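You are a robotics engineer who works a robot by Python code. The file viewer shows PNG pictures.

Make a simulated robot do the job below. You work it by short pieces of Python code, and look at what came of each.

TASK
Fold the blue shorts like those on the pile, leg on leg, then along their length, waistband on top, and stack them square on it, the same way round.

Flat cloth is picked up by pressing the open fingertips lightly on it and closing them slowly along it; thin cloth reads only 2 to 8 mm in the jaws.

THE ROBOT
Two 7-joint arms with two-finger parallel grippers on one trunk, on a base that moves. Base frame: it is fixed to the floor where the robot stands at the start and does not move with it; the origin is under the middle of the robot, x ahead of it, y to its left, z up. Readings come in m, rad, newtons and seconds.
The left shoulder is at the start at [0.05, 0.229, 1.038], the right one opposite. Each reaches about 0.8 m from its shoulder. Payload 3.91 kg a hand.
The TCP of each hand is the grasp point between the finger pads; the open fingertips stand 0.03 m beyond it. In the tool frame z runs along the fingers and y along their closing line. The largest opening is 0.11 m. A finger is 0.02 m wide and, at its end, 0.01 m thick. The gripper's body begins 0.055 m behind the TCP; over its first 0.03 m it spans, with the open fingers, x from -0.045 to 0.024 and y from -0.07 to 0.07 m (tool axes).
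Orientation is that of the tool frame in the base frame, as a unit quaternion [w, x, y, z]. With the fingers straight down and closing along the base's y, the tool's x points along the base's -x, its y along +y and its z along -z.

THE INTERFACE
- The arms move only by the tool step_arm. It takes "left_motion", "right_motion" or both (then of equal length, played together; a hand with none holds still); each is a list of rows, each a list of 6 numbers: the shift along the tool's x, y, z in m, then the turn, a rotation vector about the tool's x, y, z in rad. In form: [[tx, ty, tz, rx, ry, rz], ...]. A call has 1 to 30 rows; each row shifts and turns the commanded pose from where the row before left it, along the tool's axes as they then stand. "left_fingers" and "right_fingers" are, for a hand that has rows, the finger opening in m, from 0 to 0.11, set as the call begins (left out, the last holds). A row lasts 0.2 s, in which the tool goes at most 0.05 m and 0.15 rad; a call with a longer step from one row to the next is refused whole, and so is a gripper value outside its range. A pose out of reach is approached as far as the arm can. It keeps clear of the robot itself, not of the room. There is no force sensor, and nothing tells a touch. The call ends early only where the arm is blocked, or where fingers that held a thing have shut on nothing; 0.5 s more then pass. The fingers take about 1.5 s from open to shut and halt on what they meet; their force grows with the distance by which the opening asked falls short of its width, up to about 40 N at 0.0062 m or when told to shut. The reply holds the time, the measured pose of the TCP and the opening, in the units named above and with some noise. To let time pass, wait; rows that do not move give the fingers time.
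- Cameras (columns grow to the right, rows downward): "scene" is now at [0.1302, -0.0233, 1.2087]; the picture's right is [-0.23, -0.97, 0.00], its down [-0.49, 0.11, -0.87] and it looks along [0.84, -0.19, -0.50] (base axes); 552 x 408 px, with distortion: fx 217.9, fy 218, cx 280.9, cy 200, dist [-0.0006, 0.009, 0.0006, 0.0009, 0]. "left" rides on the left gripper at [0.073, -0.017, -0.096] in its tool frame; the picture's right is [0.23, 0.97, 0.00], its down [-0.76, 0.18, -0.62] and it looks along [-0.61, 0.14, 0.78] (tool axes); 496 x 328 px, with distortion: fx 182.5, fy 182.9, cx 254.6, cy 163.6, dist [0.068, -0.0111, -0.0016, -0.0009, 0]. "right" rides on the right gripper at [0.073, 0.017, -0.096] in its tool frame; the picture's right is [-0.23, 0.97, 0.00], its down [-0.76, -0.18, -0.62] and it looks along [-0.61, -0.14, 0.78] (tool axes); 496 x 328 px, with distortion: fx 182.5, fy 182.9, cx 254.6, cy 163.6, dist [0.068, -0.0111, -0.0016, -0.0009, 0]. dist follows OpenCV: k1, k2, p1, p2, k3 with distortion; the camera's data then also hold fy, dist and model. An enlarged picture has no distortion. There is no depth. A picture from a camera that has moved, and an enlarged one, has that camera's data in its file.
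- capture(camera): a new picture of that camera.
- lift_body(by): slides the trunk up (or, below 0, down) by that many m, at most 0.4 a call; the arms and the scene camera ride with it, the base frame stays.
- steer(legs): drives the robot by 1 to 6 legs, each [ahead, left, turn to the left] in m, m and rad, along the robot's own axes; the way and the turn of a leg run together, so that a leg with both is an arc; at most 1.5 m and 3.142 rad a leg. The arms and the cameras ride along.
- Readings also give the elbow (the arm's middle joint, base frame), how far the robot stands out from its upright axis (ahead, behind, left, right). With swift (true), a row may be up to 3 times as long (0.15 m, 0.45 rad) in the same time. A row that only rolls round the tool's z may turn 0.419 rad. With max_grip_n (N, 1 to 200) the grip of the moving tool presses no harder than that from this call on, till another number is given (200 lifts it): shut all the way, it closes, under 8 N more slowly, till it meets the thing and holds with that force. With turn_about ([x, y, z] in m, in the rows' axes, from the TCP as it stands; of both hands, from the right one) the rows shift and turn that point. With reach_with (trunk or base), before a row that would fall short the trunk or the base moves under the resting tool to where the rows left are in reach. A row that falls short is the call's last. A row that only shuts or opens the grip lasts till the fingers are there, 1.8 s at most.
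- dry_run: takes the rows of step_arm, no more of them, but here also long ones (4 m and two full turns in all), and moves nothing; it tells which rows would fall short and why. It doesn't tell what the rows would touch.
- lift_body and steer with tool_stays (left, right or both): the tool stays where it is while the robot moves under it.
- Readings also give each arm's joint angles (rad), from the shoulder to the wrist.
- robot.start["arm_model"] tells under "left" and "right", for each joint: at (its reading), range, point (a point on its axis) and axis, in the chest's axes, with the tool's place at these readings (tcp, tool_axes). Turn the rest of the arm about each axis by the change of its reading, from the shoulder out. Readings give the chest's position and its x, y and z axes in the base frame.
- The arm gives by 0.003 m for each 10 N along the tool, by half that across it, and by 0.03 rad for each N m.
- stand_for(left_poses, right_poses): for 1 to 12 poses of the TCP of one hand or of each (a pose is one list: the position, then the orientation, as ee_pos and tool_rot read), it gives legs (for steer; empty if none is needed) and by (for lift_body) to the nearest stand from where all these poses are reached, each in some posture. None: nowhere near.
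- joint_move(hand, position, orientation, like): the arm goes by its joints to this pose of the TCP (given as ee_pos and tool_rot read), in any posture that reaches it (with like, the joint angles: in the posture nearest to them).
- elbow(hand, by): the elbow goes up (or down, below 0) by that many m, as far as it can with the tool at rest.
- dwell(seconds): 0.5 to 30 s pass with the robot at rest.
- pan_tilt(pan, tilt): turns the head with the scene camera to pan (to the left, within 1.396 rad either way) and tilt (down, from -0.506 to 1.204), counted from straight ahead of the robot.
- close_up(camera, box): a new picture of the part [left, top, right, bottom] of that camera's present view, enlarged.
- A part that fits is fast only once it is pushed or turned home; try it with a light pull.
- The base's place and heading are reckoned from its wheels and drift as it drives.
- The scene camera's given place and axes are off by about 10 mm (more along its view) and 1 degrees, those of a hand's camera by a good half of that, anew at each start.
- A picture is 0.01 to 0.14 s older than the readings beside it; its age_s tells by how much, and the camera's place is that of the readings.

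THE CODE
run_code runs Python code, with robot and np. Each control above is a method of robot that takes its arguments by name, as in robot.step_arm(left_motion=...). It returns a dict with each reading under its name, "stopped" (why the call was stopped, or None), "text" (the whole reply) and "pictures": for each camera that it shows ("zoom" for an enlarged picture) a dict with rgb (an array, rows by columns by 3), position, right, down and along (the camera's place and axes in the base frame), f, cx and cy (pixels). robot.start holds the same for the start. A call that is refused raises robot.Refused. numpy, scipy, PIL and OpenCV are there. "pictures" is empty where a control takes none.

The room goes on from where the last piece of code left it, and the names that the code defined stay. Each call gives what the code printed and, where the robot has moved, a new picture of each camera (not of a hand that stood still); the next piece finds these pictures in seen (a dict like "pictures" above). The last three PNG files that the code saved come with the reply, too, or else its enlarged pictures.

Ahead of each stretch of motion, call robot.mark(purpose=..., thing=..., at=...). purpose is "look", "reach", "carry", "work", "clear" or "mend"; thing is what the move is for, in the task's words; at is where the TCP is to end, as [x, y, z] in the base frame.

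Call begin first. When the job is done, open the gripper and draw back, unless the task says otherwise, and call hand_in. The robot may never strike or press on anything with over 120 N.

Request:
begin()

```text
The code runs in /workdir/runs/start0.
t: 0.0
left_ee_pos: [0.3876, 0.1492, 1.1357]
left_tool_rot: [0.004, -0.002, 1.0, -0.002]
left_gripper_width: 0.11
left_joint angles: [2.147, 0.607, -1.389, 1.623, -1.03, 2.012, -1.955]
left_elbow: [0.2709, 0.39, 1.186]
right_ee_pos: [0.3071, -0.1714, 1.1244]
right_tool_rot: [0.002, -0.003, 1.0, 0.003]
right_gripper_width: 0.11
right_joint angles: [2.157, 0.77, -1.281, 1.929, -0.871, 2.009, -1.759]
right_elbow: [0.244, -0.4311, 1.1739]
trunk travel left (down, up): [-0.258, 0.245]
robot x, y, heading: [0.0001, -0.0028, -0.002]
stands out: [0.43, 0.3, 0.46, 0.5]
chest position: [-0.0001, 0.0, 1.0383]
chest axes: [[1.0, 0.0, 0.0], [0.0, 1.0, 0.0], [0.0, 0.0, 1.0]]
head pan, tilt: [-0.227, 0.525]
at 0 s; pictures: scene, right, left
```

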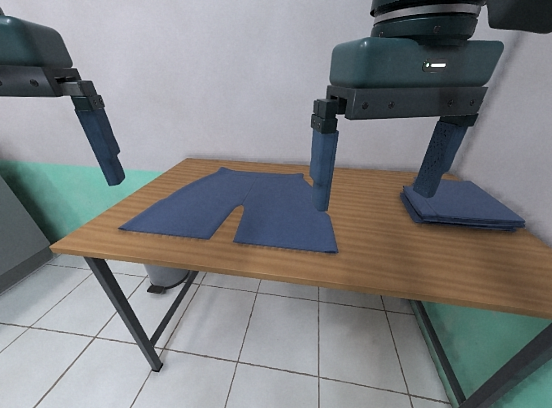

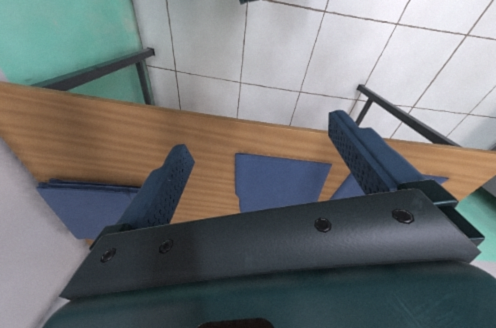

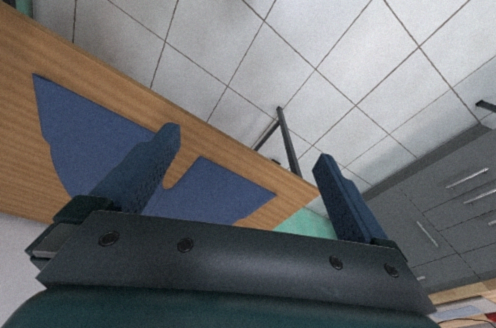

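```python
import pprint
s=robot.start
for k,v in s.items():
    if k not in('pictures','text'): print(k, v)
for c,p in s['pictures'].items():
    print(c,{k:v for k,v in p.items() if k!='rgb'})
r1=robot.close_up(camera='scene',box=[100,140,360,280])
r2=robot.close_up(camera='scene',box=[390,155,540,255])
print(r1['text'])
print({k:v for k,v in r1['pictures']['zoom'].items() if k!='rgb'}, r1['pictures']['zoom']['rgb'].shape)
```

```text
stopped None
t 0.0
left_ee_pos [0.3876, 0.1492, 1.1357]
left_tool_rot [0.004, -0.002, 1.0, -0.002]
left_gripper_width 0.11
left_joint angles [2.147, 0.607, -1.389, 1.623, -1.03, 2.012, -1.955]
left_elbow [0.2709, 0.39, 1.186]
right_ee_pos [0.3071, -0.1714, 1.1244]
right_tool_rot [0.002, -0.003, 1.0, 0.003]
right_gripper_width 0.11
right_joint angles [2.157, 0.77, -1.281, 1.929, -0.871, 2.009, -1.759]
right_elbow [0.244, -0.4311, 1.1739]
trunk travel left (down, up) [-0.258, 0.245]
robot x, y, heading [0.0001, -0.0028, -0.002]
stands out [0.43, 0.3, 0.46, 0.5]
chest position [-0.0001, 0.0, 1.0383]
chest axes [[1.0, 0.0, 0.0], [0.0, 1.0, 0.0], [0.0, 0.0, 1.0]]
head pan, tilt [-0.227, 0.525]
arm_model {'left': {'at': [2.14675, 0.60825, -1.38893, 1.62281, -1.0294, 2.01306, -1.95425], 'range': [[-1.15192, 2.96706], [-0.40143, 2.56563], [-2.56563, 2.56563], [0.03491, 2.51327], [-2.86234, 2.86234], [-2.00713, 2.00713], [-3.00197, 3.00197]], 'point': [[0.05, 0.1646, 0.0], [0.05, 0.229, 0.0], [0.114, 0.2821, 0.0416], [0.2708, 0.39, 0.1477], [0.3173, 0.3203, 0.1988], [0.3859, 0.1499, 0.2873], [0.3864, 0.1497, 0.2323]], 'axis': [[0.0, -1.0, 0.0], [-0.5446, 0.0, 0.8387], [-0.6883, -0.5714, -0.447], [0.6224, -0.1485, -0.7685], [-0.3365, 0.8357, -0.434], [0.9263, 0.3766, 0.0069], [-0.0089, 0.0037, 1.0]], 'slides': [False, False, False, False, False, False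, False], 'tcp': [0.3876, 0.1492, 0.0973], 'tool_axes': [[-1.0, -0.0027, -0.0089], [-0.0027, 1.0, -0.0037], [0.0089, -0.0037, -1.0]]}, 'right': {'at': [2.15688, 0.76917, -1.28125, 1.92789, -0.87005, 2.00835, -1.75929], 'range': [[-1.15192, 2.96706], [-0.40143, 2.56563], [-2.56563, 2.56563], [0.03491, 2.51327], [-2.86234, 2.86234], [-2.00713, 2.00713], [-3.00197, 3.00197]], 'point': [[0.05, -0.1646, 0.0], [0.05, -0.229, 0.0], [0.1057, -0.2937, 0.037], [0.2435, -0.4308, 0.1353], [0.2732, -0.3538, 0.1882], [0.3064, -0.1726, 0.2758], [0.3067, -0.1723, 0.2208]], 'axis': [[0.0, -1.0, 0.0], [0.5531, 0.0, -0.8331], [0.5986, -0.6955, 0.3974], [-0.6955, -0.2051, 0.6886], [0.1631, 0.8883, 0.4293], [-0.9833, 0.1819, -0.0027], [0.0038, 0.0057, -1.0]], 'slides': [False, False, False, False, False, False, False], 'tcp': [0.3072, -0.1715, 0.0858], 'tool_axes': [[-1.0, -0.0056, -0.0038], [-0.0056, 1.0, 0.0057], [0.0038, 0.0057, -1.0]]}}
scene {'position': array([ 0.1302, -0.0233,  1.2087]), 'right': array([-0.2252, -0.9743,  0.    ]), 'down': array([-0.4884,  0.1129, -0.8653]), 'along': array([ 0.8431, -0.1948, -0.5013]), 'f': 217.9, 'cx': 280.9, 'cy': 200.0, 'fy': 218.0, 'dist': array([-0.0006,  0.009 ,  0.0006,  0.0009,  0.    ]), 'model': 'radial', 'age_s': 0.042}
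right {'position': array([ 0.234 , -0.1555,  1.2206]), 'right': array([0.222 , 0.975 , 0.0065]), 'down': array([ 0.7593, -0.1771,  0.6261]), 'along': array([ 0.6115, -0.134 , -0.7797]), 'f': 182.5, 'cx': 254.6, 'cy': 163.6, 'fy': 182.9, 'dist': array([ 0.068 , -0.0111, -0.0016, -0.0009,  0.    ]), 'model': 'radial', 'age_s': 0.021}
left {'position': array([0.3138, 0.1327, 1.2309]), 'right': array([-0.2293,  0.9733, -0.006 ]), 'down': array([0.7549, 0.1818, 0.6301]), 'along': array([ 0.6144,  0.14  , -0.7765]), 'f': 182.5, 'cx': 254.6, 'cy': 163.6, 'fy': 182.9, 'dist': array([ 0.068 , -0.0111, -0.0016, -0.0009,  0.    ]), 'model': 'radial', 'age_s': 0.033}
2.13 times; it has an f, cx and cy of its own
{'position': array([ 0.1302, -0.0233,  1.2087]), 'right': array([-0.2252, -0.9743,  0.    ]), 'down': array([-0.4884,  0.1129, -0.8653]), 'along': array([ 0.8431, -0.1948, -0.5013]), 'f': 463.3, 'cx': 383.8, 'cy': 184.2, 'age_s': 0.042} (411, 552, 3)
at 0 s; pictures: 002_zoom.png, 003_zoom.png
```

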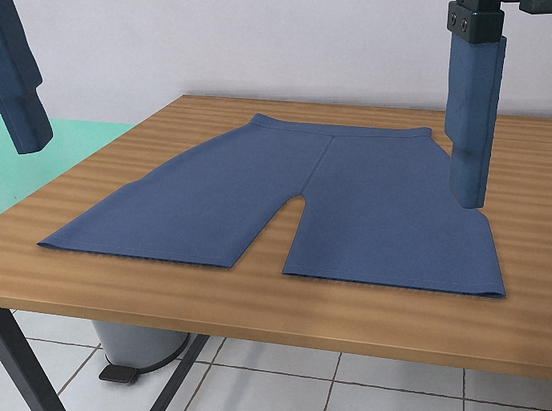

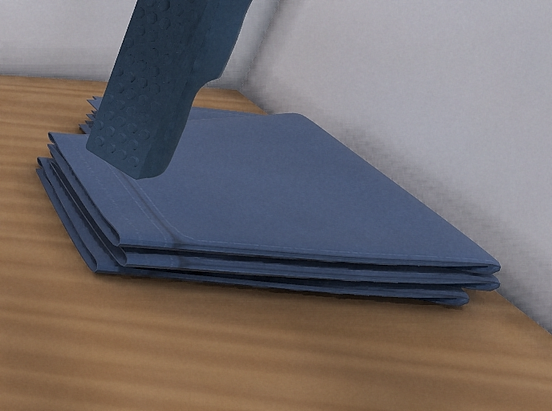

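```python
import cv2
from PIL import Image
Z={}
def zoom(cam,box,name=None,up=2):
    r=robot.close_up(camera=cam,box=box); p=r['pictures']['zoom']
    if name:
        Z[name]=p
        im=Image.fromarray(p['rgb']); im=im.resize((im.width*up,im.height*up),Image.LANCZOS); im.save(name+'.png')
    return p
Z['s_sh']=r1['pictures']['zoom']; Z['s_pile']=r2['pictures']['zoom']
a=zoom('right',[20,150,160,250],'r_pile')
b=zoom('right',[220,130,460,220],'r_sh')
c=zoom('left',[10,50,330,260],'l_sh')
for k in Z: print(k,Z[k]['f'],Z[k]['cx'],Z[k]['cy'],Z[k]['rgb'].shape)
```

```text
s_sh 463.3 383.8 184.2 (411, 552, 3)
s_pile 827.0 -413.1 186.5 (411, 552, 3)
r_pile 608.8 764.3 44.2 (324, 496, 3)
r_sh 396.5 74.9 137.6 (324, 496, 3)
l_sh 290.8 368.6 174.5 (324, 496, 3)
at 0 s; pictures: r_pile.png, r_sh.png, l_sh.png
```

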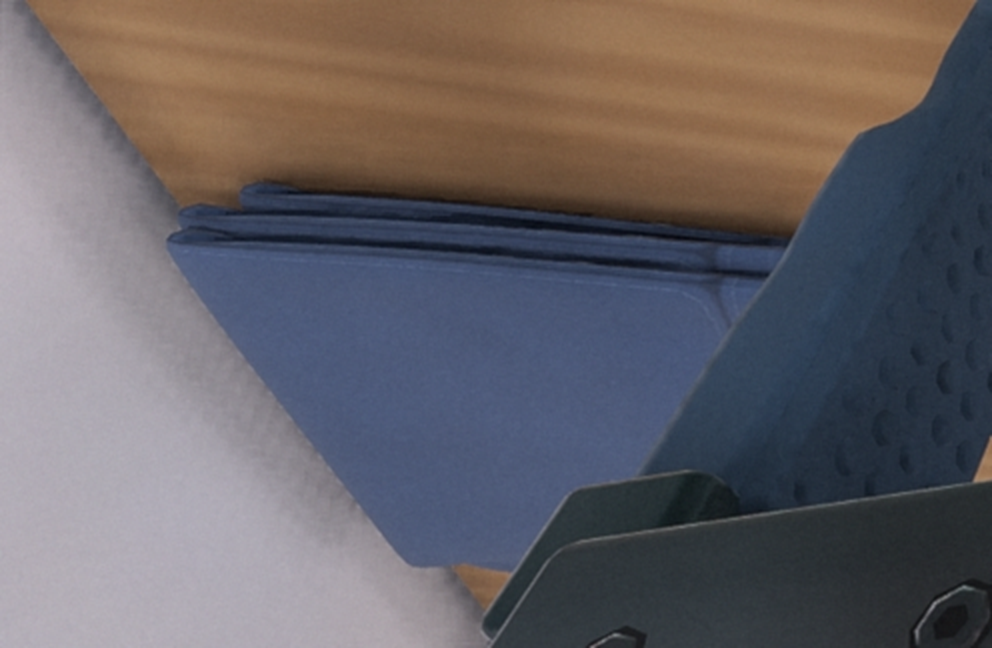

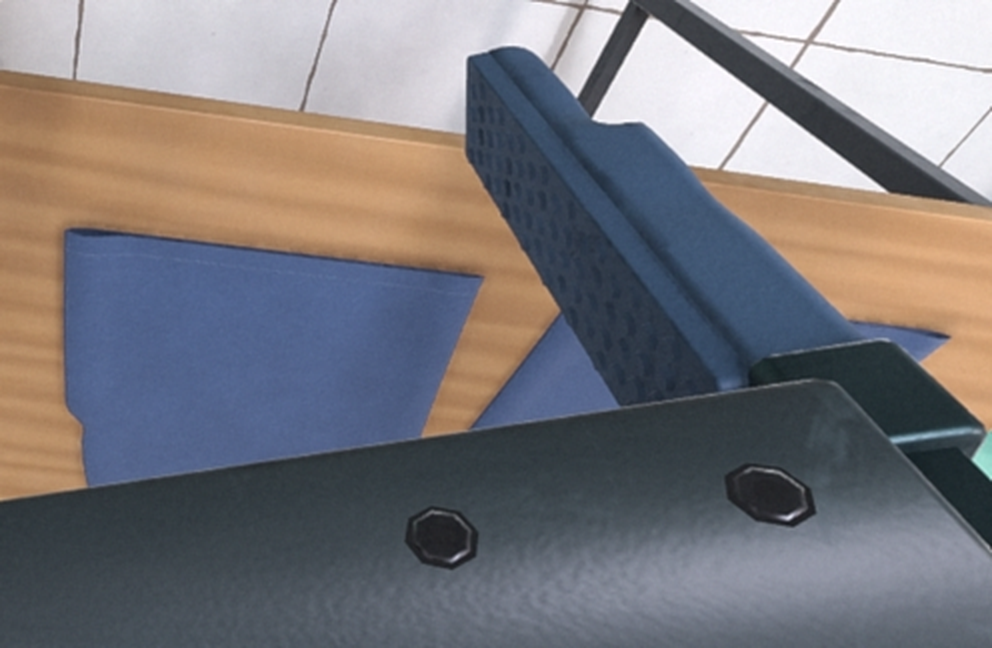

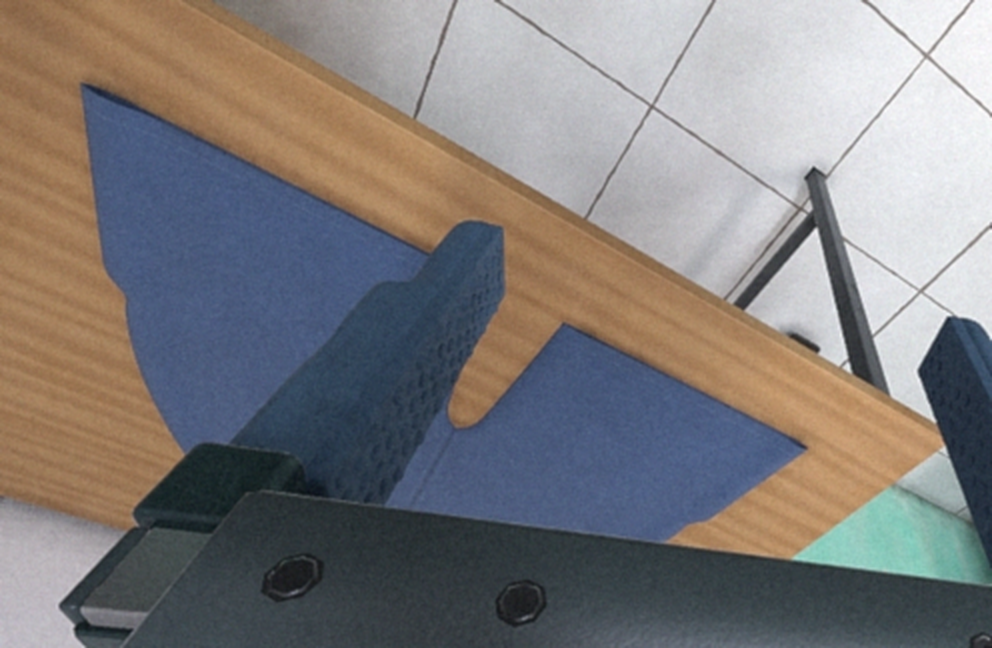

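```python
def ray(p,u,v):
    if 'dist' in p and p.get('dist') is not None:
        K=np.array([[p['f'],0,p['cx']],[0,p.get('fy',p['f']),p['cy']],[0,0,1]])
        x,y=cv2.undistortPoints(np.array([[[u,v]]],float),K,np.array(p['dist'],float))[0,0]
    else:
        x=(u-p['cx'])/p['f']; y=(v-p['cy'])/p.get('fy',p['f'])
    d=np.array(p['along'])+x*np.array(p['right'])+y*np.array(p['down'])
    return np.array(p['position']),d/np.linalg.norm(d)
def tri(obs):
    A=np.zeros((3,3));b=np.zeros(3);R=[]
    for p,u,v in obs:
        o,d=ray(p,u,v);M=np.eye(3)-np.outer(d,d);A+=M;b+=M@o;R.append((o,M))
    x=np.linalg.solve(A,b)
    return x.round(4),[round(float(np.linalg.norm(M@(x-o))),4) for o,M in R]
def onz(p,u,v,z):
    o,d=ray(p,u,v);return o+d*(z-o[2])/d[2]
def proj(p,X):
    X=np.atleast_2d(X)-np.array(p['position'])
    c=np.stack([X@np.array(p['right']),X@np.array(p['down']),X@np.array(p['along'])],1)
    x=c[:,0]/c[:,2];y=c[:,1]/c[:,2]
    if p.get('dist') is not None:
        k1,k2,p1,p2,k3=p['dist'];r2=x*x+y*y;f=1+k1*r2+k2*r2*r2+k3*r2**3
        x,y=x*f+2*p1*x*y+p2*(r2+2*x*x),y*f+p1*(r2+2*y*y)+2*p2*x*y
    uv=np.stack([p['f']*x+p['cx'],p.get('fy',p['f'])*y+p['cy']],1)
    uv[c[:,2]<=0]=-1e4
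    return uv
S,Rr,L=Z['s_sh'],Z['r_sh'],Z['l_sh']
print('A',tri([(S,505,297),(Rr,33,115.5),(L,41,42.5)]),tri([(Rr,33,115.5),(L,41,42.5)]))
print('B',tri([(S,283,273),(Rr,242,138.5)]))
print('C',tri([(S,232,267),(L,282,161.5)]))
print('D',tri([(S,37,244),(Rr,475,168.5),(L,403.5,224)]),tri([(Rr,475,168.5),(L,403.5,224)]))
print('cr',tri([(S,298,195),(L,231.5,214)]))
P,RP=Z['s_pile'],Z['r_pile']
print('pile top near right',tri([(P,499,267),(RP,83.5,120)]))
print('pile bot near right',tri([(P,467,299),(RP,121,98)]))
print('pile top far right',tri([(P,299,114),(RP,204,282)]))
```

```text
A (array([ 0.516 , -0.2714,  0.8062]), [0.0093, 0.0038, 0.0122]) (array([ 0.5146, -0.2713,  0.8146]), [0.0075, 0.0075])
B (array([ 0.6298, -0.    ,  0.7889]), [0.0021, 0.0021])
C (array([0.6385, 0.0583, 0.8168]), [0.0099, 0.0099])
D (array([0.7378, 0.3149, 0.8202]), [0.0117, 0.0063, 0.0131]) (array([0.7349, 0.3058, 0.8254]), [0.0082, 0.0082])
cr (array([ 0.7965, -0.0364,  0.8192]), [0.0083, 0.0083])
pile top near right (array([ 0.492 , -0.8565,  0.8214]), [0.0006, 0.0006])
pile bot near right (array([ 0.5012, -0.8645,  0.7809]), [0.0004, 0.0004])
pile top far right (array([ 0.729 , -0.928 ,  0.8403]), [0.0009, 0.0009])
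at 0 s; pictures: none, as the robot has not moved
```

```python
def ortho(p,z,xr,yr,res=0.002,grid=0.1,name=None,O=None,th=0):
    # image: up = +x, left = +y (frame turned by th about O)
    xs=np.arange(xr[1],xr[0],-res);ys=np.arange(yr[1],yr[0],-res)
    X,Y=np.meshgrid(xs,ys,indexing='ij')
    c,s_=np.cos(th),np.sin(th); O=np.zeros(2) if O is None else np.array(O)
    W=np.stack([O[0]+c*X.ravel()-s_*Y.ravel(),O[1]+s_*X.ravel()+c*Y.ravel(),np.full(X.size,z)],1)
    uv=proj(p,W).astype(np.float32)
    im=cv2.remap(np.ascontiguousarray(p['rgb']),uv[:,0].reshape(X.shape),uv[:,1].reshape(X.shape),cv2.INTER_CUBIC)
    if grid:
        ov=im.copy()
        for gx in np.arange(np.ceil(xr[0]/grid)*grid,xr[1],grid):
            r=int(round((xr[1]-gx)/res));cv2.line(ov,(0,r),(im.shape[1],r),(255,255,255),1)
        for gy in np.arange(np.ceil(yr[0]/grid)*grid,yr[1],grid):
            r=int(round((yr[1]-gy)/res));cv2.line(ov,(r,0),(r,im.shape[0]),(255,255,255),1)
        im=cv2.addWeighted(im,0.75,ov,0.25,0)
        for gx in np.arange(np.ceil(xr[0]/grid)*grid,xr[1],grid):
            r=int(round((xr[1]-gx)/res));cv2.putText(im,'%.2f'%gx,(2,r-2),0,0.4,(255,255,0),1)
        for gy in np.arange(np.ceil(yr[0]/grid)*grid,yr[1],grid):
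            r=int(round((yr[1]-gy)/res));cv2.putText(im,'%.2f'%gy,(r+2,12),0,0.4,(255,255,0),1)
    if name: Image.fromarray(im).save(name+'.png')
    return im
sc0=robot.start['pictures']['scene']
_=ortho(sc0,0.80,(0.15,1.4),(-1.2,0.6),0.0016,name='o1')
_=ortho(Z['s_pile'],0.84,(0.35,0.95),(-1.05,-0.45),0.0008,name='o2')
for n,(u,v) in dict(nl=(50,248),fl=(188,158),nr=(551,319),n2=(300,282),fr=(455,175),r2=(551,248)).items(): print(n,onz(sc0,u,v,0.80).round(3))
```

```text
nl [0.707 0.483 0.8  ]
fl [1.393 0.22  0.8  ]
nr [ 0.264 -0.58   0.8  ]
n2 [ 0.447 -0.141  0.8  ]
fr [ 0.862 -1.021  0.8  ]
r2 [ 0.407 -0.827  0.8  ]
at 0 s; pictures: o1.png, o2.png
```

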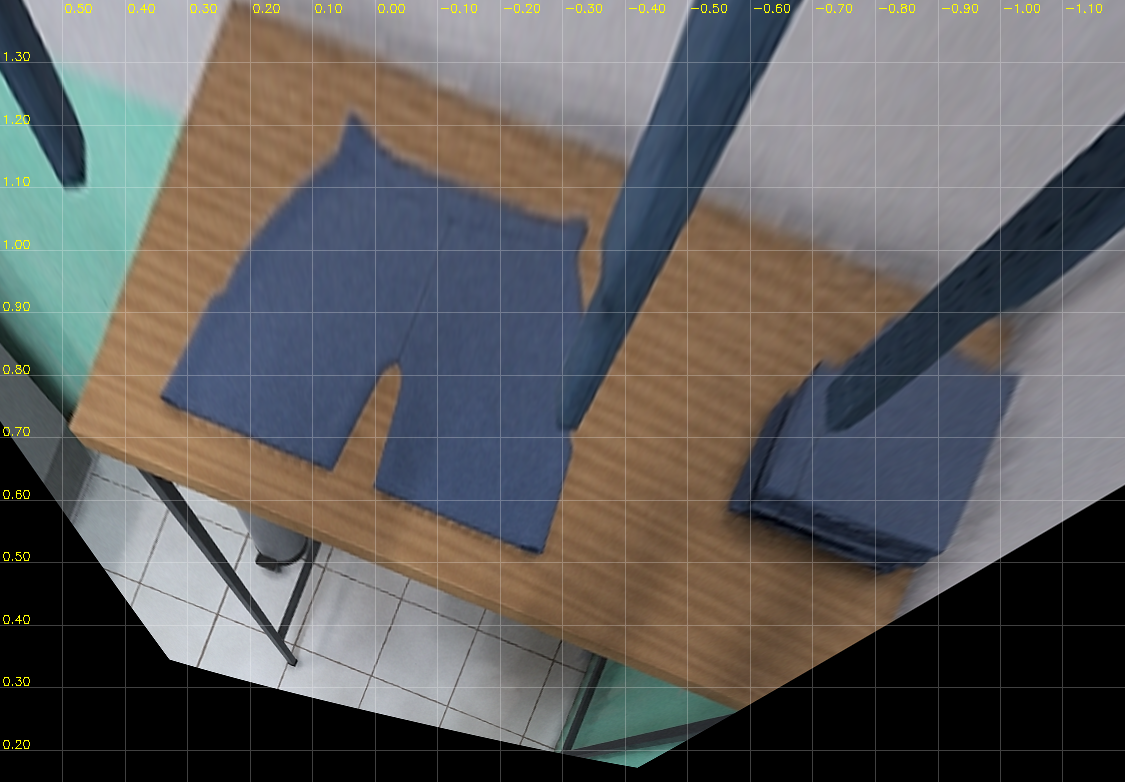

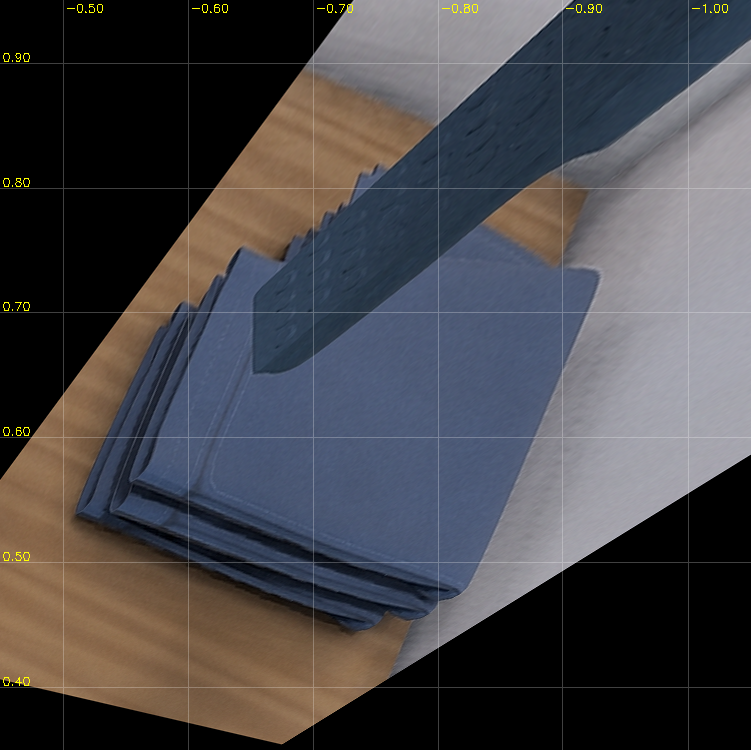

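```python
a=zoom('scene',[395,175,465,230],'p1')
b=zoom('scene',[455,175,535,235],'p2')
c=zoom('right',[150,0,350,130],'p3')
```

```text
at 0 s; pictures: p1.png, p2.png, p3.png
```

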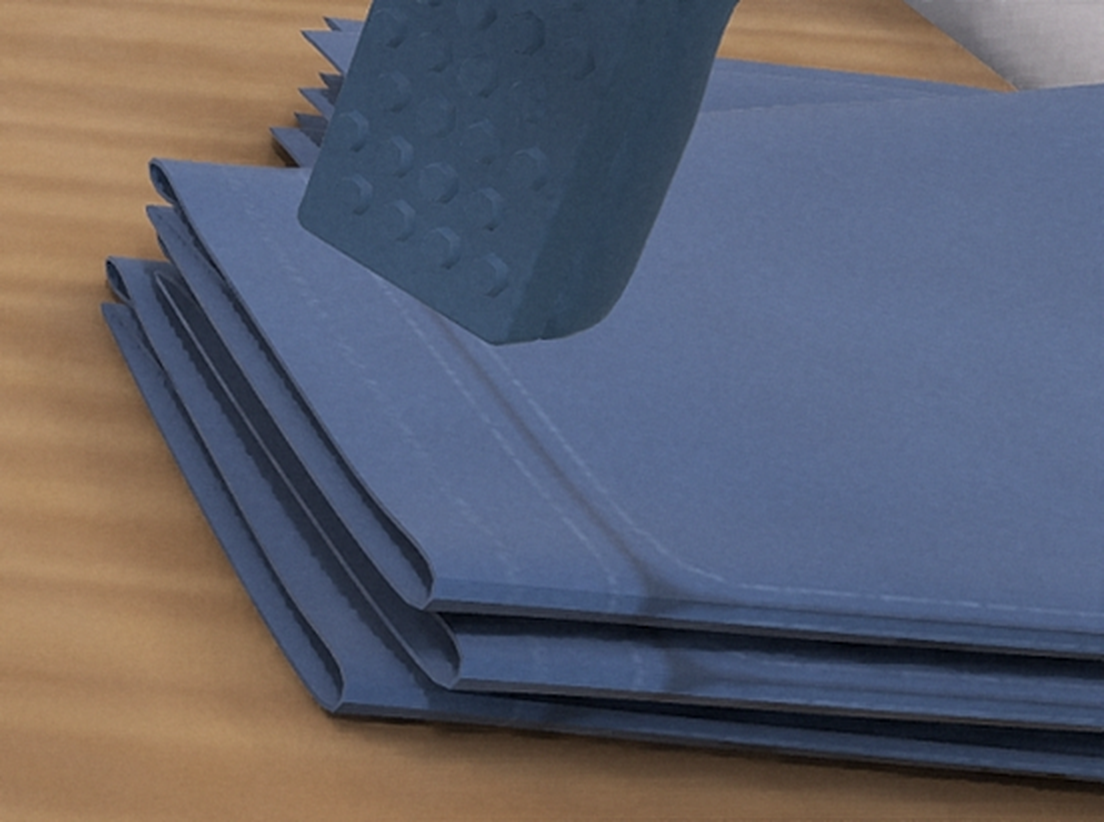

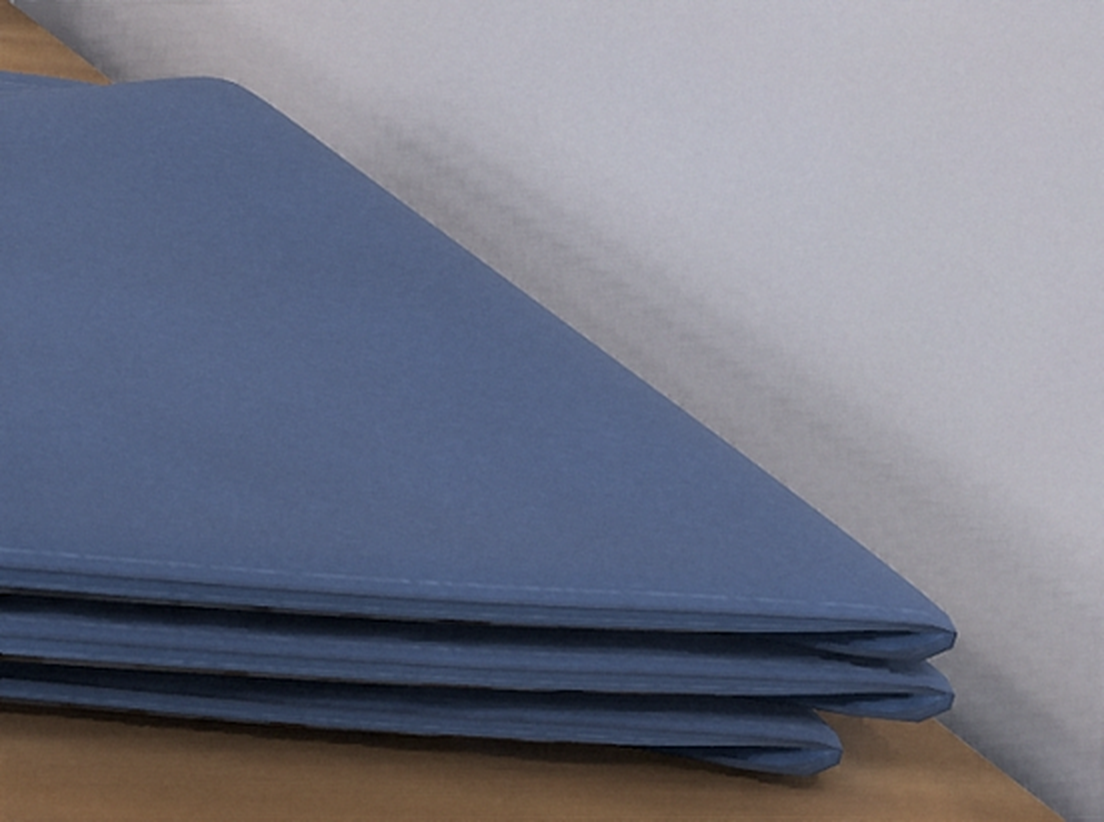

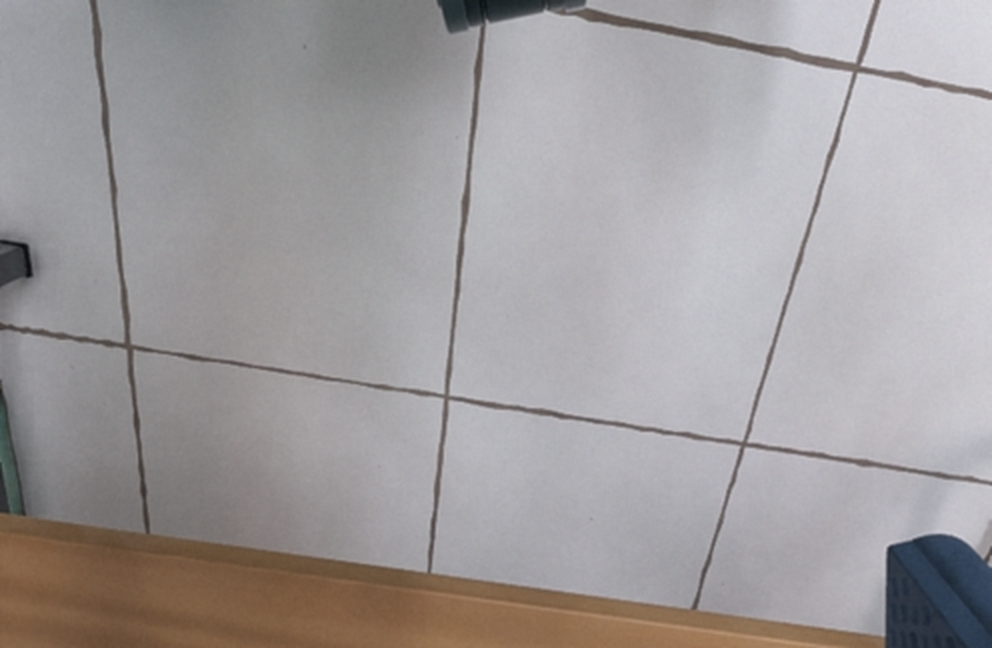

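```python
robot.mark(purpose='look',thing='room between the base and the table',at=[0.3071,-0.1714,1.1244])
r=robot.pan_tilt(pan=-0.1,tilt=1.2)
print(r['text'])
```

```text
t: 1.4
left_ee_pos: [0.3876, 0.1492, 1.1357]
left_tool_rot: [0.004, -0.002, 1.0, -0.002]
left_gripper_width: 0.11
left_joint angles: [2.147, 0.607, -1.389, 1.623, -1.03, 2.012, -1.955]
left_elbow: [0.2709, 0.39, 1.186]
right_ee_pos: [0.3071, -0.1714, 1.1244]
right_tool_rot: [0.002, -0.003, 1.0, 0.003]
right_gripper_width: 0.11
right_joint angles: [2.157, 0.77, -1.281, 1.929, -0.871, 2.009, -1.759]
right_elbow: [0.244, -0.4311, 1.1739]
trunk travel left (down, up): [-0.258, 0.245]
robot x, y, heading: [0.0001, -0.0028, -0.002]
stands out: [0.43, 0.3, 0.46, 0.5]
chest position: [-0.0001, 0.0, 1.0383]
chest axes: [[1.0, 0.0, 0.0], [0.0, 1.0, 0.0], [0.0, 0.0, 1.0]]
head pan, tilt: [-0.099, 1.201]
at 1 s; pictures: scene
```

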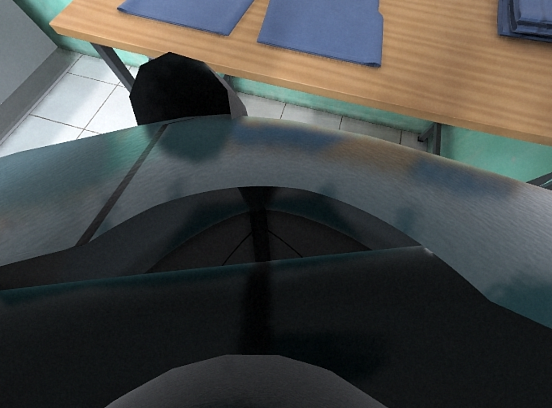

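```python
sc1=seen['scene'];print({k:v for k,v in sc1.items() if k!='rgb'})
for z in (1.15,1.12,1.1,1.05): print(z,onz(sc1,260,116,z).round(3),onz(sc1,175,52,z).round(3))
TH=np.radians(-22.6)
def T(p): 
    p=np.array(p,float);c,s_=np.cos(TH),np.sin(TH);q=p.copy();q[0]=c*p[0]+s_*p[1];q[1]=-s_*p[0]+c*p[1];return q
def B(p):
    p=np.array(p,float);c,s_=np.cos(TH),np.sin(TH);q=p.copy();q[0]=c*p[0]-s_*p[1];q[1]=s_*p[0]+c*p[1];return q
print('wheel',onz(Z['p3'],230,14,0.08),onz(Z['p3'],292,4,0.08))
for n,(u,v) in dict(legFL=(157,371),pedal=(157,291),bin=(180,285),legBL=(194,285),legBR=(415,312)).items(): print(n,T(onz(sc0,u,v,0.0)).round(3))
rc=robot.start['pictures']['right']
for n,(u,v) in dict(legFR=(154,53),legFL=(359,87)).items(): print(n,T(onz(rc,u,v,0.0)).round(3))
for n,(u,v) in dict(A=(382,66),Bc=(257,42),C=(229,35),D=(117,9),e0=(52,29),e1=(551,142)).items(): print(n,T(onz(sc1,u,v,0.8)).round(3))
_=ortho(sc0,0.80,(0.3,1.3),(-0.8,0.9),0.0015,name='o1',th=TH)
print(robot.stand_for(left_poses=[list(B([0.6,0,0.83]))+[0,0,1,0]],right_poses=[list(B([1.07,0.1,0.83]))+[0,0,1,0]]))
```

```text
{'position': array([ 0.0903, -0.0061,  1.1507]), 'right': array([-0.0996, -0.995 ,  0.    ]), 'down': array([-0.9278,  0.0928, -0.3612]), 'along': array([ 0.3594, -0.036 , -0.9325]), 'f': 217.9, 'cx': 280.9, 'cy': 200.0, 'fy': 218.0, 'dist': array([-0.0006,  0.009 ,  0.0006,  0.0009,  0.    ]), 'model': 'radial', 'age_s': 0.028}
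1.15 [ 0.091 -0.006  1.15 ] [ 0.091 -0.006  1.15 ]
1.12 [ 0.118 -0.005  1.12 ] [0.137 0.011 1.12 ]
1.1 [ 0.137 -0.005  1.1  ] [0.167 0.022 1.1  ]
1.05 [ 0.183 -0.003  1.05 ] [0.242 0.05  1.05 ]
wheel [ 0.20123407 -0.1956937   0.08      ] [ 0.21311606 -0.07868332  0.08      ]
legFL [0.514 0.684 0.   ]
pedal [0.904 0.968 0.   ]
bin [0.971 0.848 0.   ]
legBL [0.986 0.757 0.   ]
legBR [ 1.029 -0.614  0.   ]
legFR [ 0.552 -0.57   0.   ]
legFL [0.524 0.665 0.   ]
A [ 0.592 -0.055  0.8  ]
Bc [0.587 0.241 0.8  ]
C [0.591 0.315 0.8  ]
D [0.597 0.624 0.8  ]
e0 [0.478 0.725 0.8  ]
e1 [ 0.475 -0.382  0.8  ]
{'stopped': None, 'text': 'legs: None\nby: None', 'legs': None, 'by': None, 'pictures': {}}
at 1 s; pictures: scene, o1.png
```

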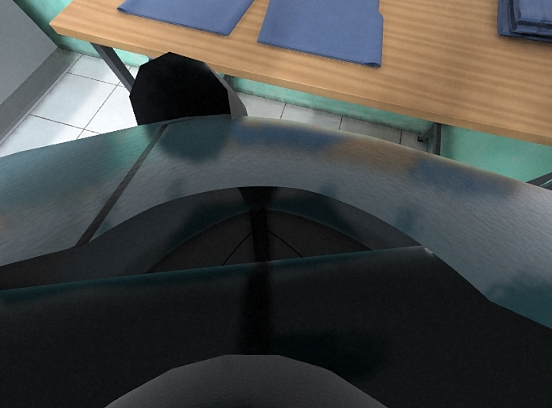

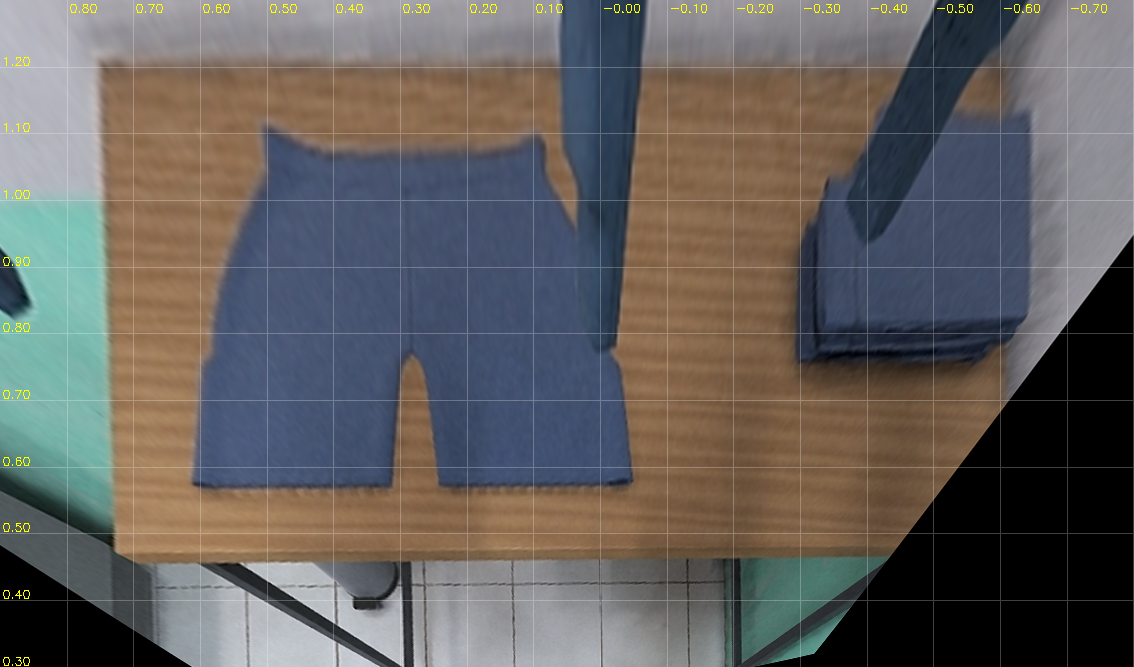

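```python
from scipy.spatial.transform import Rotation as Ro, Slerp
from scipy.optimize import least_squares
AM=robot.start['arm_model']
def rod(a,t):
    K=np.array([[0,-a[2],a[1]],[a[2],0,-a[0]],[-a[1],a[0],0]]);return np.eye(3)+np.sin(t)*K+(1-np.cos(t))*K@K
MD={h:dict(at=np.array(AM[h]['at']),rng=np.array(AM[h]['range']),pt=np.array(AM[h]['point']),ax=np.array([np.array(a)/np.linalg.norm(a) for a in AM[h]['axis']]),tcp=np.array(AM[h]['tcp']),R=np.array(AM[h]['tool_axes']).T) for h in AM}
def fk(h,q):
    m=MD[h];R=np.eye(3);t=np.zeros(3);pts=[];axs=[]
    for i in range(7):
        p=R@m['pt'][i]+t;pts.append(p);axs.append(R@m['ax'][i])
        Ri=rod(m['ax'][i],q[i]-m['at'][i]);t=R@(m['pt'][i]-Ri@m['pt'][i])+t;R=R@Ri
    return R@m['tcp']+t,R@m['R'],np.array(pts),np.array(axs)
def ik(h,p,R,q0,it=60):
    m=MD[h];q=np.array(q0,float)
    lo,hi=m['rng'][:,0]+0.05,m['rng'][:,1]-0.05
    for k in range(it):
        x,Rq,pts,axs=fk(h,q)
        e=np.r_[p-x,0.3*Ro.from_matrix(R@Rq.T).as_rotvec()]
        if np.linalg.norm(e)<3e-4:break
        J=np.r_[np.cross(axs,x-pts).T,0.3*axs.T]
        for _ in range(2):
            dq=J.T@np.linalg.solve(J@J.T+4e-4*np.eye(6),e)
            bad=((q<=lo+1e-6)&(dq<0))|((q>=hi-1e-6)&(dq>0))
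            if not bad.any():break
            J=J.copy();J[:,bad]=0
        n=np.abs(dq).max()
        q=np.clip(q+dq*min(1,0.3/max(n,1e-9)),lo,hi)
    return q,np.linalg.norm(e),pts
def Rz(a): return rod([0,0,1],a)
def Rx(a): return rod([1,0,0],a)
def Ry(a): return rod([0,1,0],a)
R0=np.diag([-1.,1,-1])
d2r=np.radians
def ori(yaw=0,tilt=0,roll=0):
    # yaw about the vertical; tilt>0: fingers point ahead (about the closing axis); roll about the table's x'
    return Rx(d2r(roll))@Rz(d2r(yaw))@Ry(-d2r(tilt))@R0
print(ori(0,30)[:,2],ori(0,0,30)[:,2])
for h in MD:
    m=MD[h];print(h,np.linalg.norm(m['pt'][3]-m['pt'][1]),np.linalg.norm(m['pt'][5]-m['pt'][3]),np.linalg.norm(m['tcp']-m['pt'][5]))
    for q4 in (0.035,0.2,0.4,0.6,1.0,2.5):
        q=m['at'].copy();q[3]=q4;_,_,pts,_=fk(h,q);print(' ',q4,np.linalg.norm(pts[5]-pts[1]).round(3),end='')
    print()
r=robot.dry_run(right_motion=[[-0.3,0,0.25,0,0,0],[-0.2,0,0,0,0,0]]);print(r)
```

```text
[ 0.5        0.        -0.8660254] [ 0.         0.5       -0.8660254]
left 0.3106266730337239 0.30063961814770856 0.19000889452865094
  0.035 0.611  0.2 0.611  0.4 0.606  0.6 0.595  1.0 0.554  2.5 0.231
right 0.31059874436320567 0.30060588816588407 0.1900048683586818
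  0.035 0.61  0.2 0.611  0.4 0.606  0.6 0.594  1.0 0.554  2.5 0.23
{'stopped': None, 'text': 'right hand would fall short: row 2 (row 2: the arm is stretched; short by 0.15 m and 0.0 rad; no clear posture reaches the last pose from here; it does with the base 0.2 m ahead and 0.0 to the left; with reach_with the robot looks for a place from which the rows are in reach)', 'right hand would fall short': 'row 2 (row 2: the arm is stretched; short by 0.15 m and 0.0 rad; no clear posture reaches the last pose from here; it does with the base 0.2 m ahead and 0.0 to the left; with reach_with the robot looks for a place from which the rows are in reach)', 'pictures': {}}
at 1 s; pictures: scene
```

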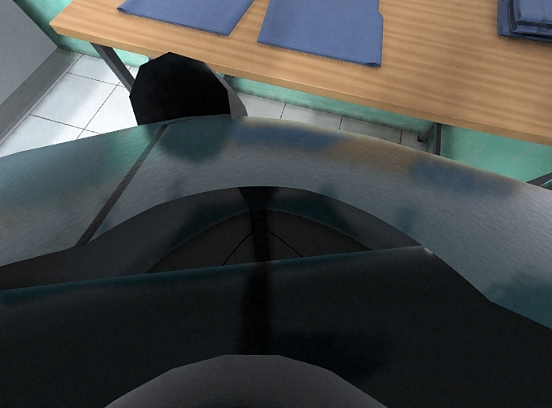

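```python
import itertools
def segd(p1,q1,p2,q2,n=9):
    t=np.linspace(0,1,n)[:,None];A=p1+t*(q1-p1);d=q2-p2
    s_=np.clip(((A-p2)@d)/max(d@d,1e-9),0,1)[:,None];return np.linalg.norm(A-(p2+s_*d),axis=1).min()
def elbow_geo(S_,W,side,sw,phi):
    d=W-S_;D=np.linalg.norm(d)
    if D>0.605:return None
    u=d/D;a=(0.3106**2-0.3006**2+D*D)/(2*D);h=np.sqrt(0.3106**2-a*a)
    out=np.cross([0,0,1],u)*side;out/=np.linalg.norm(out);up=np.cross(u,out)*side
    return S_+a*u+h*(np.cos(sw)*out+np.sin(sw)*up)
def caps(S_,E,W,tcp):
    z=(tcp-W)/0.19
    return [(S_,E,0.06),(E,W,0.055),(W,tcp-0.08*z,0.07),(tcp-0.06*z,tcp+0.03*z,0.03)]
def clear(c1,c2): return min(segd(a,b,c,d)-r-s_ for a,b,r in c1 for c,d,s_ in c2)
def evalst(xb,yb,phi,hs,far,tf,rn,tn,yc=0.285):
    Rb=Rz(d2r(phi));sh={h:np.array([xb,yb,hs])+Rb@np.array([0.05,sg*0.229,0]) for h,sg in(('left',1),('right',-1))}
    near='left' if far=='right' else 'right';sg={'left':1,'right':-1}
    D=0;C=1
    for a in (0,50,90,130,180):
        a=d2r(a)
        pf=np.array([1.02,yc-0.185*np.cos(a),0.805+0.14*np.sin(a)]);pn=np.array([0.62,yc-0.30*np.cos(a),0.805+0.22*np.sin(a)])
        zf=ori(0,tf)[:,2];zn=ori(0,tn,rn)[:,2]
        Wf=pf-0.22*zf;Wn=pn-0.22*zn
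        D=max(D,np.linalg.norm(Wf-sh[far]),np.linalg.norm(Wn-sh[near]))
        if D>0.6:return D,-1
        cf=caps(sh[far],elbow_geo(sh[far],Wf,sg[far],0.3,phi),Wf,pf-0.03*zf);cn=caps(sh[near],elbow_geo(sh[near],Wn,sg[near],0.3,phi),Wn,pn-0.03*zn)
        C=min(C,clear(cf,cn))
    return D,C
res=[]
for far in('right','left'):
  for xb,yb,phi,hs,tf,rn in itertools.product((0.24,0.28,0.31),np.arange(0.0,0.6,0.05),(0,15,30,45),(1.0,1.1),(35,45),(0,25,45)):
    ph=phi if far=='right' else -phi; r_=-rn if far=='right' else rn
    D,C=evalst(xb,yb,ph,hs,far,tf,r_,0)
    if D<0.6: res.append((round(C,3),round(D,3),far,xb,round(yb,2),ph,hs,tf,r_))
res.sort(reverse=True)
for xb in (0.24,0.28,0.31):
    for x in [x for x in res if x[3]==xb][:8]:print(x)
    print()
```

```text
(np.float64(0.04), np.float64(0.599), 'left', 0.24, np.float64(0.3), -30, 1.0, 45, 45)
(np.float64(0.03), np.float64(0.593), 'right', 0.24, np.float64(0.3), 30, 1.0, 45, -45)
(np.float64(0.02), np.float64(0.594), 'right', 0.24, np.float64(0.25), 45, 1.0, 45, -45)
(np.float64(0.013), np.float64(0.594), 'right', 0.24, np.float64(0.25), 45, 1.0, 35, -45)
(np.float64(-0.013), np.float64(0.599), 'right', 0.24, np.float64(0.2), 45, 1.0, 45, -25)

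(np.float64(0.054), np.float64(0.597), 'right', 0.28, np.float64(0.25), 30, 1.1, 45, -45)
(np.float64(0.044), np.float64(0.584), 'left', 0.28, np.float64(0.3), -30, 1.1, 45, 45)
(np.float64(0.04), np.float64(0.596), 'right', 0.28, np.float64(0.2), 45, 1.1, 45, -45)
(np.float64(0.039), np.float64(0.596), 'right', 0.28, np.float64(0.2), 45, 1.1, 35, -45)
(np.float64(0.038), np.float64(0.595), 'right', 0.28, np.float64(0.35), 15, 1.1, 45, -45)
(np.float64(0.037), np.float64(0.598), 'left', 0.28, np.float64(0.25), -15, 1.0, 45, 45)
(np.float64(0.035), np.float64(0.582), 'right', 0.28, np.float64(0.25), 30, 1.0, 45, -45)
(np.float64(0.032), np.float64(0.599), 'left', 0.28, np.float64(0.4), -45, 1.0, 45, 45)

(np.float64(0.06), np.float64(0.597), 'left', 0.31, np.float64(0.35), -30, 1.1, 45, 45)
(np.float64(0.045), np.float64(0.591), 'left', 0.31, np.float64(0.4), -45, 1.1, 45, 45)
(np.float64(0.044), np.float64(0.591), 'left', 0.31, np.float64(0.4), -45, 1.1, 35, 45)
(np.float64(0.043), np.float64(0.596), 'right', 0.31, np.float64(0.2), 30, 1.0, 45, -45)
(np.float64(0.043), np.float64(0.589), 'left', 0.31, np.float64(0.25), -15, 1.1, 45, 45)
(np.float64(0.042), np.float64(0.576), 'right', 0.31, np.float64(0.25), 30, 1.1, 45, -45)
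(np.float64(0.04), np.float64(0.591), 'right', 0.31, np.float64(0.25), 30, 1.1, 35, -45)
(np.float64(0.037), np.float64(0.587), 'right', 0.31, np.float64(0.3), 15, 1.0, 45, -45)
at 1 s; pictures: none, as the robot has not moved
```

```python
import time
SG={'left':1,'right':-1}
def arm_sols(S_,W,side,sws=(-0.6,-0.3,0,0.3,0.6,0.9,1.2)):
    # in the chest frame; elbow candidates that respect the adduction limit
    out=[]
    for sw in sws:
        E=elbow_geo(S_,W,side,sw,0)
        if E is None:return []
        ab=np.arcsin(side*(E-S_)[1]/0.3106)
        if ab>-0.33: out.append(E)
    return out
def evalst2(xb,yb,phi,hs,far,tf,tn,rn,shift=0,yc=0.285,xf=1.02,xn=0.62):
    Rb=Rz(d2r(phi));near='left' if far=='right' else 'right'
    D=0;C=1
    for a,sf in ((0,0),(180,1),(90,0),(90,1)):
        O=np.array([xb,yb+sf*shift,hs]);a=d2r(a)
        yo=(sf-0.5)*shift*(1 if abs(a-np.pi/2)<.1 else 0)*0.6
        pf=np.array([xf,yc-0.185*np.cos(a)+yo*0.6,0.805+0.14*np.sin(a)]);pn=np.array([xn,yc-0.30*np.cos(a)+yo,0.805+0.22*np.sin(a)])
        cs={}
        for h,p,z in((far,pf,ori(0,tf)[:,2]),(near,pn,ori(0,tn,rn)[:,2])):
            S_=np.array([0.05,SG[h]*0.229,0]);W=Rb.T@(p-0.22*z-O);t=Rb.T@(p-0.03*z-O)
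            D=max(D,np.linalg.norm(W-S_))
            Es=arm_sols(S_,W,SG[h],(0,0.5,1.0))
            if not Es:return 1,-1
            cs[h]=[caps(S_,E,W,t) for E in Es]
        C=min(C,max(clear(a_,b_) for a_ in cs['left'] for b_ in cs['right']))
    return D,C
t0=time.time();res=[]
for far in('right','left'):
  for xb,yb,phi,tf,rn,sh in itertools.product((0.27,0.31,0.40),np.arange(-0.1,0.55,0.05),(0,10,20,30,45),(30,45),(0,25,45),(0,0.2,0.35)):
    ph=phi if far=='right' else -phi; r_=-rn if far=='right' else rn
    D,C=evalst2(xb,yb,ph,1.04,far,tf,0,r_,sh)
    if D<0.6: res.append((round(float(C),3),round(float(D),3),far,xb,round(float(yb),2),ph,tf,r_,sh))
res.sort(reverse=True)
for xb in (0.27,0.31,0.40):
  for sh in(0,0.2,0.35):
    for x in [x for x in res if x[3]==xb and x[-1]==sh][:4]:print(x)
    print()
print(time.time()-t0)
```

```text
(0.142, 0.596, 'right', 0.27, 0.0, 45, 30, -45, 0.2)
(0.133, 0.583, 'left', 0.27, 0.35, -45, 30, 45, 0.2)
(0.119, 0.594, 'right', 0.27, 0.1, 30, 30, -45, 0.2)
(0.112, 0.582, 'left', 0.27, 0.25, -30, 30, 45, 0.2)

(0.136, 0.59, 'left', 0.27, 0.25, -45, 30, 45, 0.35)
(0.128, 0.572, 'right', 0.27, 0.0, 45, 30, -45, 0.35)
(0.12, 0.589, 'left', 0.27, 0.15, -30, 30, 45, 0.35)
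(0.115, 0.56, 'left', 0.27, 0.2, -45, 30, 45, 0.35)


(0.155, 0.588, 'left', 0.31, 0.4, -45, 30, 45, 0.2)
(0.141, 0.593, 'right', 0.31, 0.05, 30, 30, -45, 0.2)
(0.137, 0.567, 'right', 0.31, 0.0, 45, 30, -45, 0.2)
(0.131, 0.58, 'left', 0.31, 0.3, -30, 30, 45, 0.2)

(0.153, 0.575, 'right', 0.31, -0.05, 45, 30, -45, 0.35)
(0.145, 0.596, 'left', 0.31, 0.3, -45, 30, 45, 0.35)
(0.138, 0.588, 'left', 0.31, 0.2, -30, 30, 45, 0.35)
(0.137, 0.561, 'left', 0.31, 0.25, -45, 30, 45, 0.35)

(0.067, 0.596, 'left', 0.4, 0.5, -45, 45, 45, 0)
(0.053, 0.586, 'right', 0.4, 0.15, 30, 45, -45, 0)

(0.155, 0.592, 'left', 0.4, 0.4, -30, 30, 45, 0.2)
(0.155, 0.592, 'left', 0.4, 0.35, -20, 30, 45, 0.2)
(0.155, 0.589, 'right', 0.4, -0.1, 45, 30, -45, 0.2)
(0.155, 0.572, 'left', 0.4, 0.45, -45, 30, 45, 0.2)

(0.154, 0.599, 'left', 0.4, 0.3, -30, 30, 45, 0.35)
(0.154, 0.58, 'left', 0.4, 0.35, -45, 30, 45, 0.35)
(0.154, 0.578, 'right', 0.4, 0.0, 20, 30, -45, 0.35)
(0.154, 0.576, 'right', 0.4, -0.05, 30, 30, -45, 0.35)

17.93714213371277
at 1 s; pictures: none, as the robot has not moved
```

```python
from scipy.interpolate import PchipInterpolator
ST=dict(robot.start)
RT=Rz(TH)   # table axes in the base frame
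def q2R(q): return Ro.from_quat([q[1],q[2],q[3],q[0]]).as_matrix()
def R2q(R): x,y,z,w=Ro.from_matrix(R).as_quat();return [w,x,y,z]
def upd(r):
    for k,v in r.items():
        if k not in('pictures','text'):ST[k]=v
    return r
def meas(h): return RT.T@np.array(ST[h+'_ee_pos']),RT.T@q2R(ST[h+'_tool_rot'])
def basep():
    x,y,a=ST['robot x, y, heading'];p=T([x,y]);return np.array([p[0],p[1],a-TH])
CMD={h:meas(h) for h in SG}
def sync():
    for h in SG:CMD[h]=meas(h)
def rows_of(start,poses):
    p,R=start;out=[]
    for p2,R2 in poses:
        out.append([float(x) for x in np.r_[R.T@(p2-p),Ro.from_matrix(R.T@R2).as_rotvec()]]);p,R=p2,R2
    return out
def path(start,wps,n,ease=True,ts=None):
    P=[start]+[(np.array(p,float),R) for p,R in wps]
    if ts is None:
        d=[max(np.linalg.norm(b[0]-a[0])/0.05,Ro.from_matrix(a[1].T@b[1]).magnitude()/0.15,1e-3) for a,b in zip(P,P[1:])]
        ts=np.r_[0,np.cumsum(d)]/sum(d)
    u=np.arange(1,n+1)/n
    if ease: u=0.5*u+0.5*(u*u*(3-2*u))
    u=np.clip(u,0,1)
    pp=np.array([p for p,_ in P])
    pos=PchipInterpolator(ts,pp)(u) if len(P)>2 else pp[0]+u[:,None]*(pp[1]-pp[0])
    rot=Slerp(ts,Ro.from_matrix([R for _,R in P]))(np.clip(u,ts[0],ts[-1])).as_matrix()
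    return list(zip(pos,rot))
def show():
    for h in SG:
        p,R=meas(h);print(h,'p',p.round(4),'err',(p-CMD[h][0]).round(4),'rot err %.3f'%Ro.from_matrix(R@CMD[h][1].T).magnitude(),'w',ST[h+'_gripper_width'],'q',ST[h+'_joint angles'],'elb',T(ST[h+'_elbow']).round(3))
    print('base',basep().round(3),'chest z',ST['chest position'][2],'t',ST['t'],'stopped',ST.get('stopped'),ST['stands out'])
def go(n,left=None,right=None,lf=None,rf=None,dry=False,ease=True,ts=None,quiet=False,**kw):
    a={};end={}
    for h,w,f in(('left',left,lf),('right',right,rf)):
        if w is None:continue
        ps=path(CMD[h],w,n,ease,ts);a[h+'_motion']=rows_of(CMD[h],ps);end[h]=ps[-1]
        if f is not None and not dry:a[h+'_fingers']=f
    if dry:
        for h in end:
            m=np.array(a[h+'_motion']);print(h,'max step',np.linalg.norm(m[:,:3],axis=1).max().round(3),np.linalg.norm(m[:,3:],axis=1).max().round(3))
        r=robot.dry_run(**a);print(r['text']);return r
    r=upd(robot.step_arm(**a,**kw));CMD.update(end)
    if r['stopped'] or 'short' in r['text']:print(r['text'])
    if not quiet:show()
    return r
def tip(p,R): return (np.array(p,float)-0.03*R[:,2],R)   # TCP pose for a fingertip place
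def mark(purpose,thing,p): robot.mark(purpose=purpose,thing=thing,at=[float(x) for x in B(p)])
def asif(pose,stance,dz=0):
    # the pose that, from where the robot stands now, is like this pose from the stance
    b=basep();Rr_=Rz(b[2]-d2r(stance[2]));p,R=pose
    return Rr_@(np.array(p)-[stance[0],stance[1],dz])+[b[0],b[1],0],Rr_@R
def dryseq(L=None,Rt=None):
    a={}
    if L:a['left_motion']=rows_of(CMD['left'],L)
    if Rt:a['right_motion']=rows_of(CMD['right'],Rt)
    print(robot.dry_run(**a)['text'])
s1=(0.26,0.05,30);s2=(0.26,0.33,30)
b=basep();hd=np.degrees(b[2])
Lw=[(CMD['left'][0]+[0.02,-0.03,-0.06],ori(hd+35,-15)),asif(tip([0.62,0.02,0.93],ori(90,-35)),s1),asif(tip([0.62,-0.02,0.80],ori(90,-35)),s1),asif(tip([0.62,0.10,1.0],ori(90,-40)),s1),asif(tip([0.62,0.38,1.0],ori(90,-40)),s2),asif(tip([0.62,0.59,0.83],ori(90,-65)),s2)]
Rw=[(CMD['right'][0]+[0.10,-0.05,-0.06],ori(hd-100,-10)),asif(tip([0.97,0.10,0.93],ori(180,-30)),s1),asif(tip([1.03,0.10,0.80],ori(180,-30)),s1),asif(tip([1.03,0.15,0.92],ori(180,-35)),s1),asif(tip([1.03,0.43,0.92],ori(180,-35)),s2),asif(tip([1.03,0.47,0.83],ori(180,-35)),s2)]
dryseq(Lw,Rw)
```

```text
every row is in reach
at 1 s; pictures: scene
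```

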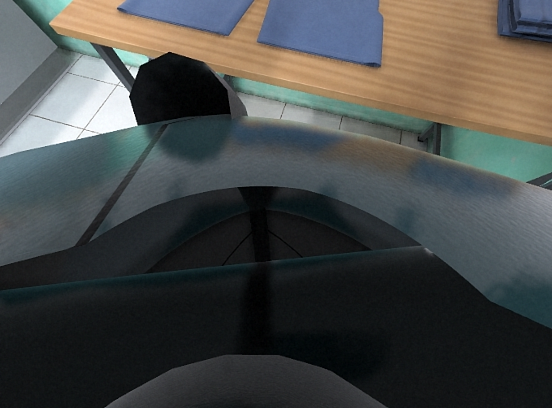

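```python
hL=asif(tip([0.62,0.04,0.95],ori(90,-35)),s1);hR=asif(tip([0.98,0.10,0.95],ori(180,-30)),s1)
mid=((CMD['right'][0]+hR[0])/2+[0,0,0.02],ori(hd-105,-8))
print(hL[0],hR[0])
r=go(24,left=[hL],right=[mid,hR],dry=True)
if 'every row' in r['text']:
    mark('reach','right side of the blue shorts',hR[0])
    go(24,left=[hL],right=[mid,hR],lf=0.06,rf=0.06)
    upd(robot.pan_tilt(pan=-0.15,tilt=0.62))
```

```text
[ 0.35901908 -0.04248149  0.97457456] [ 0.70665245 -0.04517495  0.97598076]
left max step 0.019 0.062
right max step 0.02 0.193
every row is in reach
Traceback (most recent call last):
  File "code12", line 8, in <module>
    go(24,left=[hL],right=[mid,hR],lf=0.06,rf=0.06)
    ~~^^^^^^^^^^^^^^^^^^^^^^^^^^^^^^^^^^^^^^^^^^^^^
  File "code11", line 48, in go
    r=upd(robot.step_arm(**a,**kw));CMD.update(end)
          ~~~~~~~~~~~~~~^^^^^^^^^^
Refused: row 6 steps farther than a row can; nothing moved
at 1 s; pictures: scene
```

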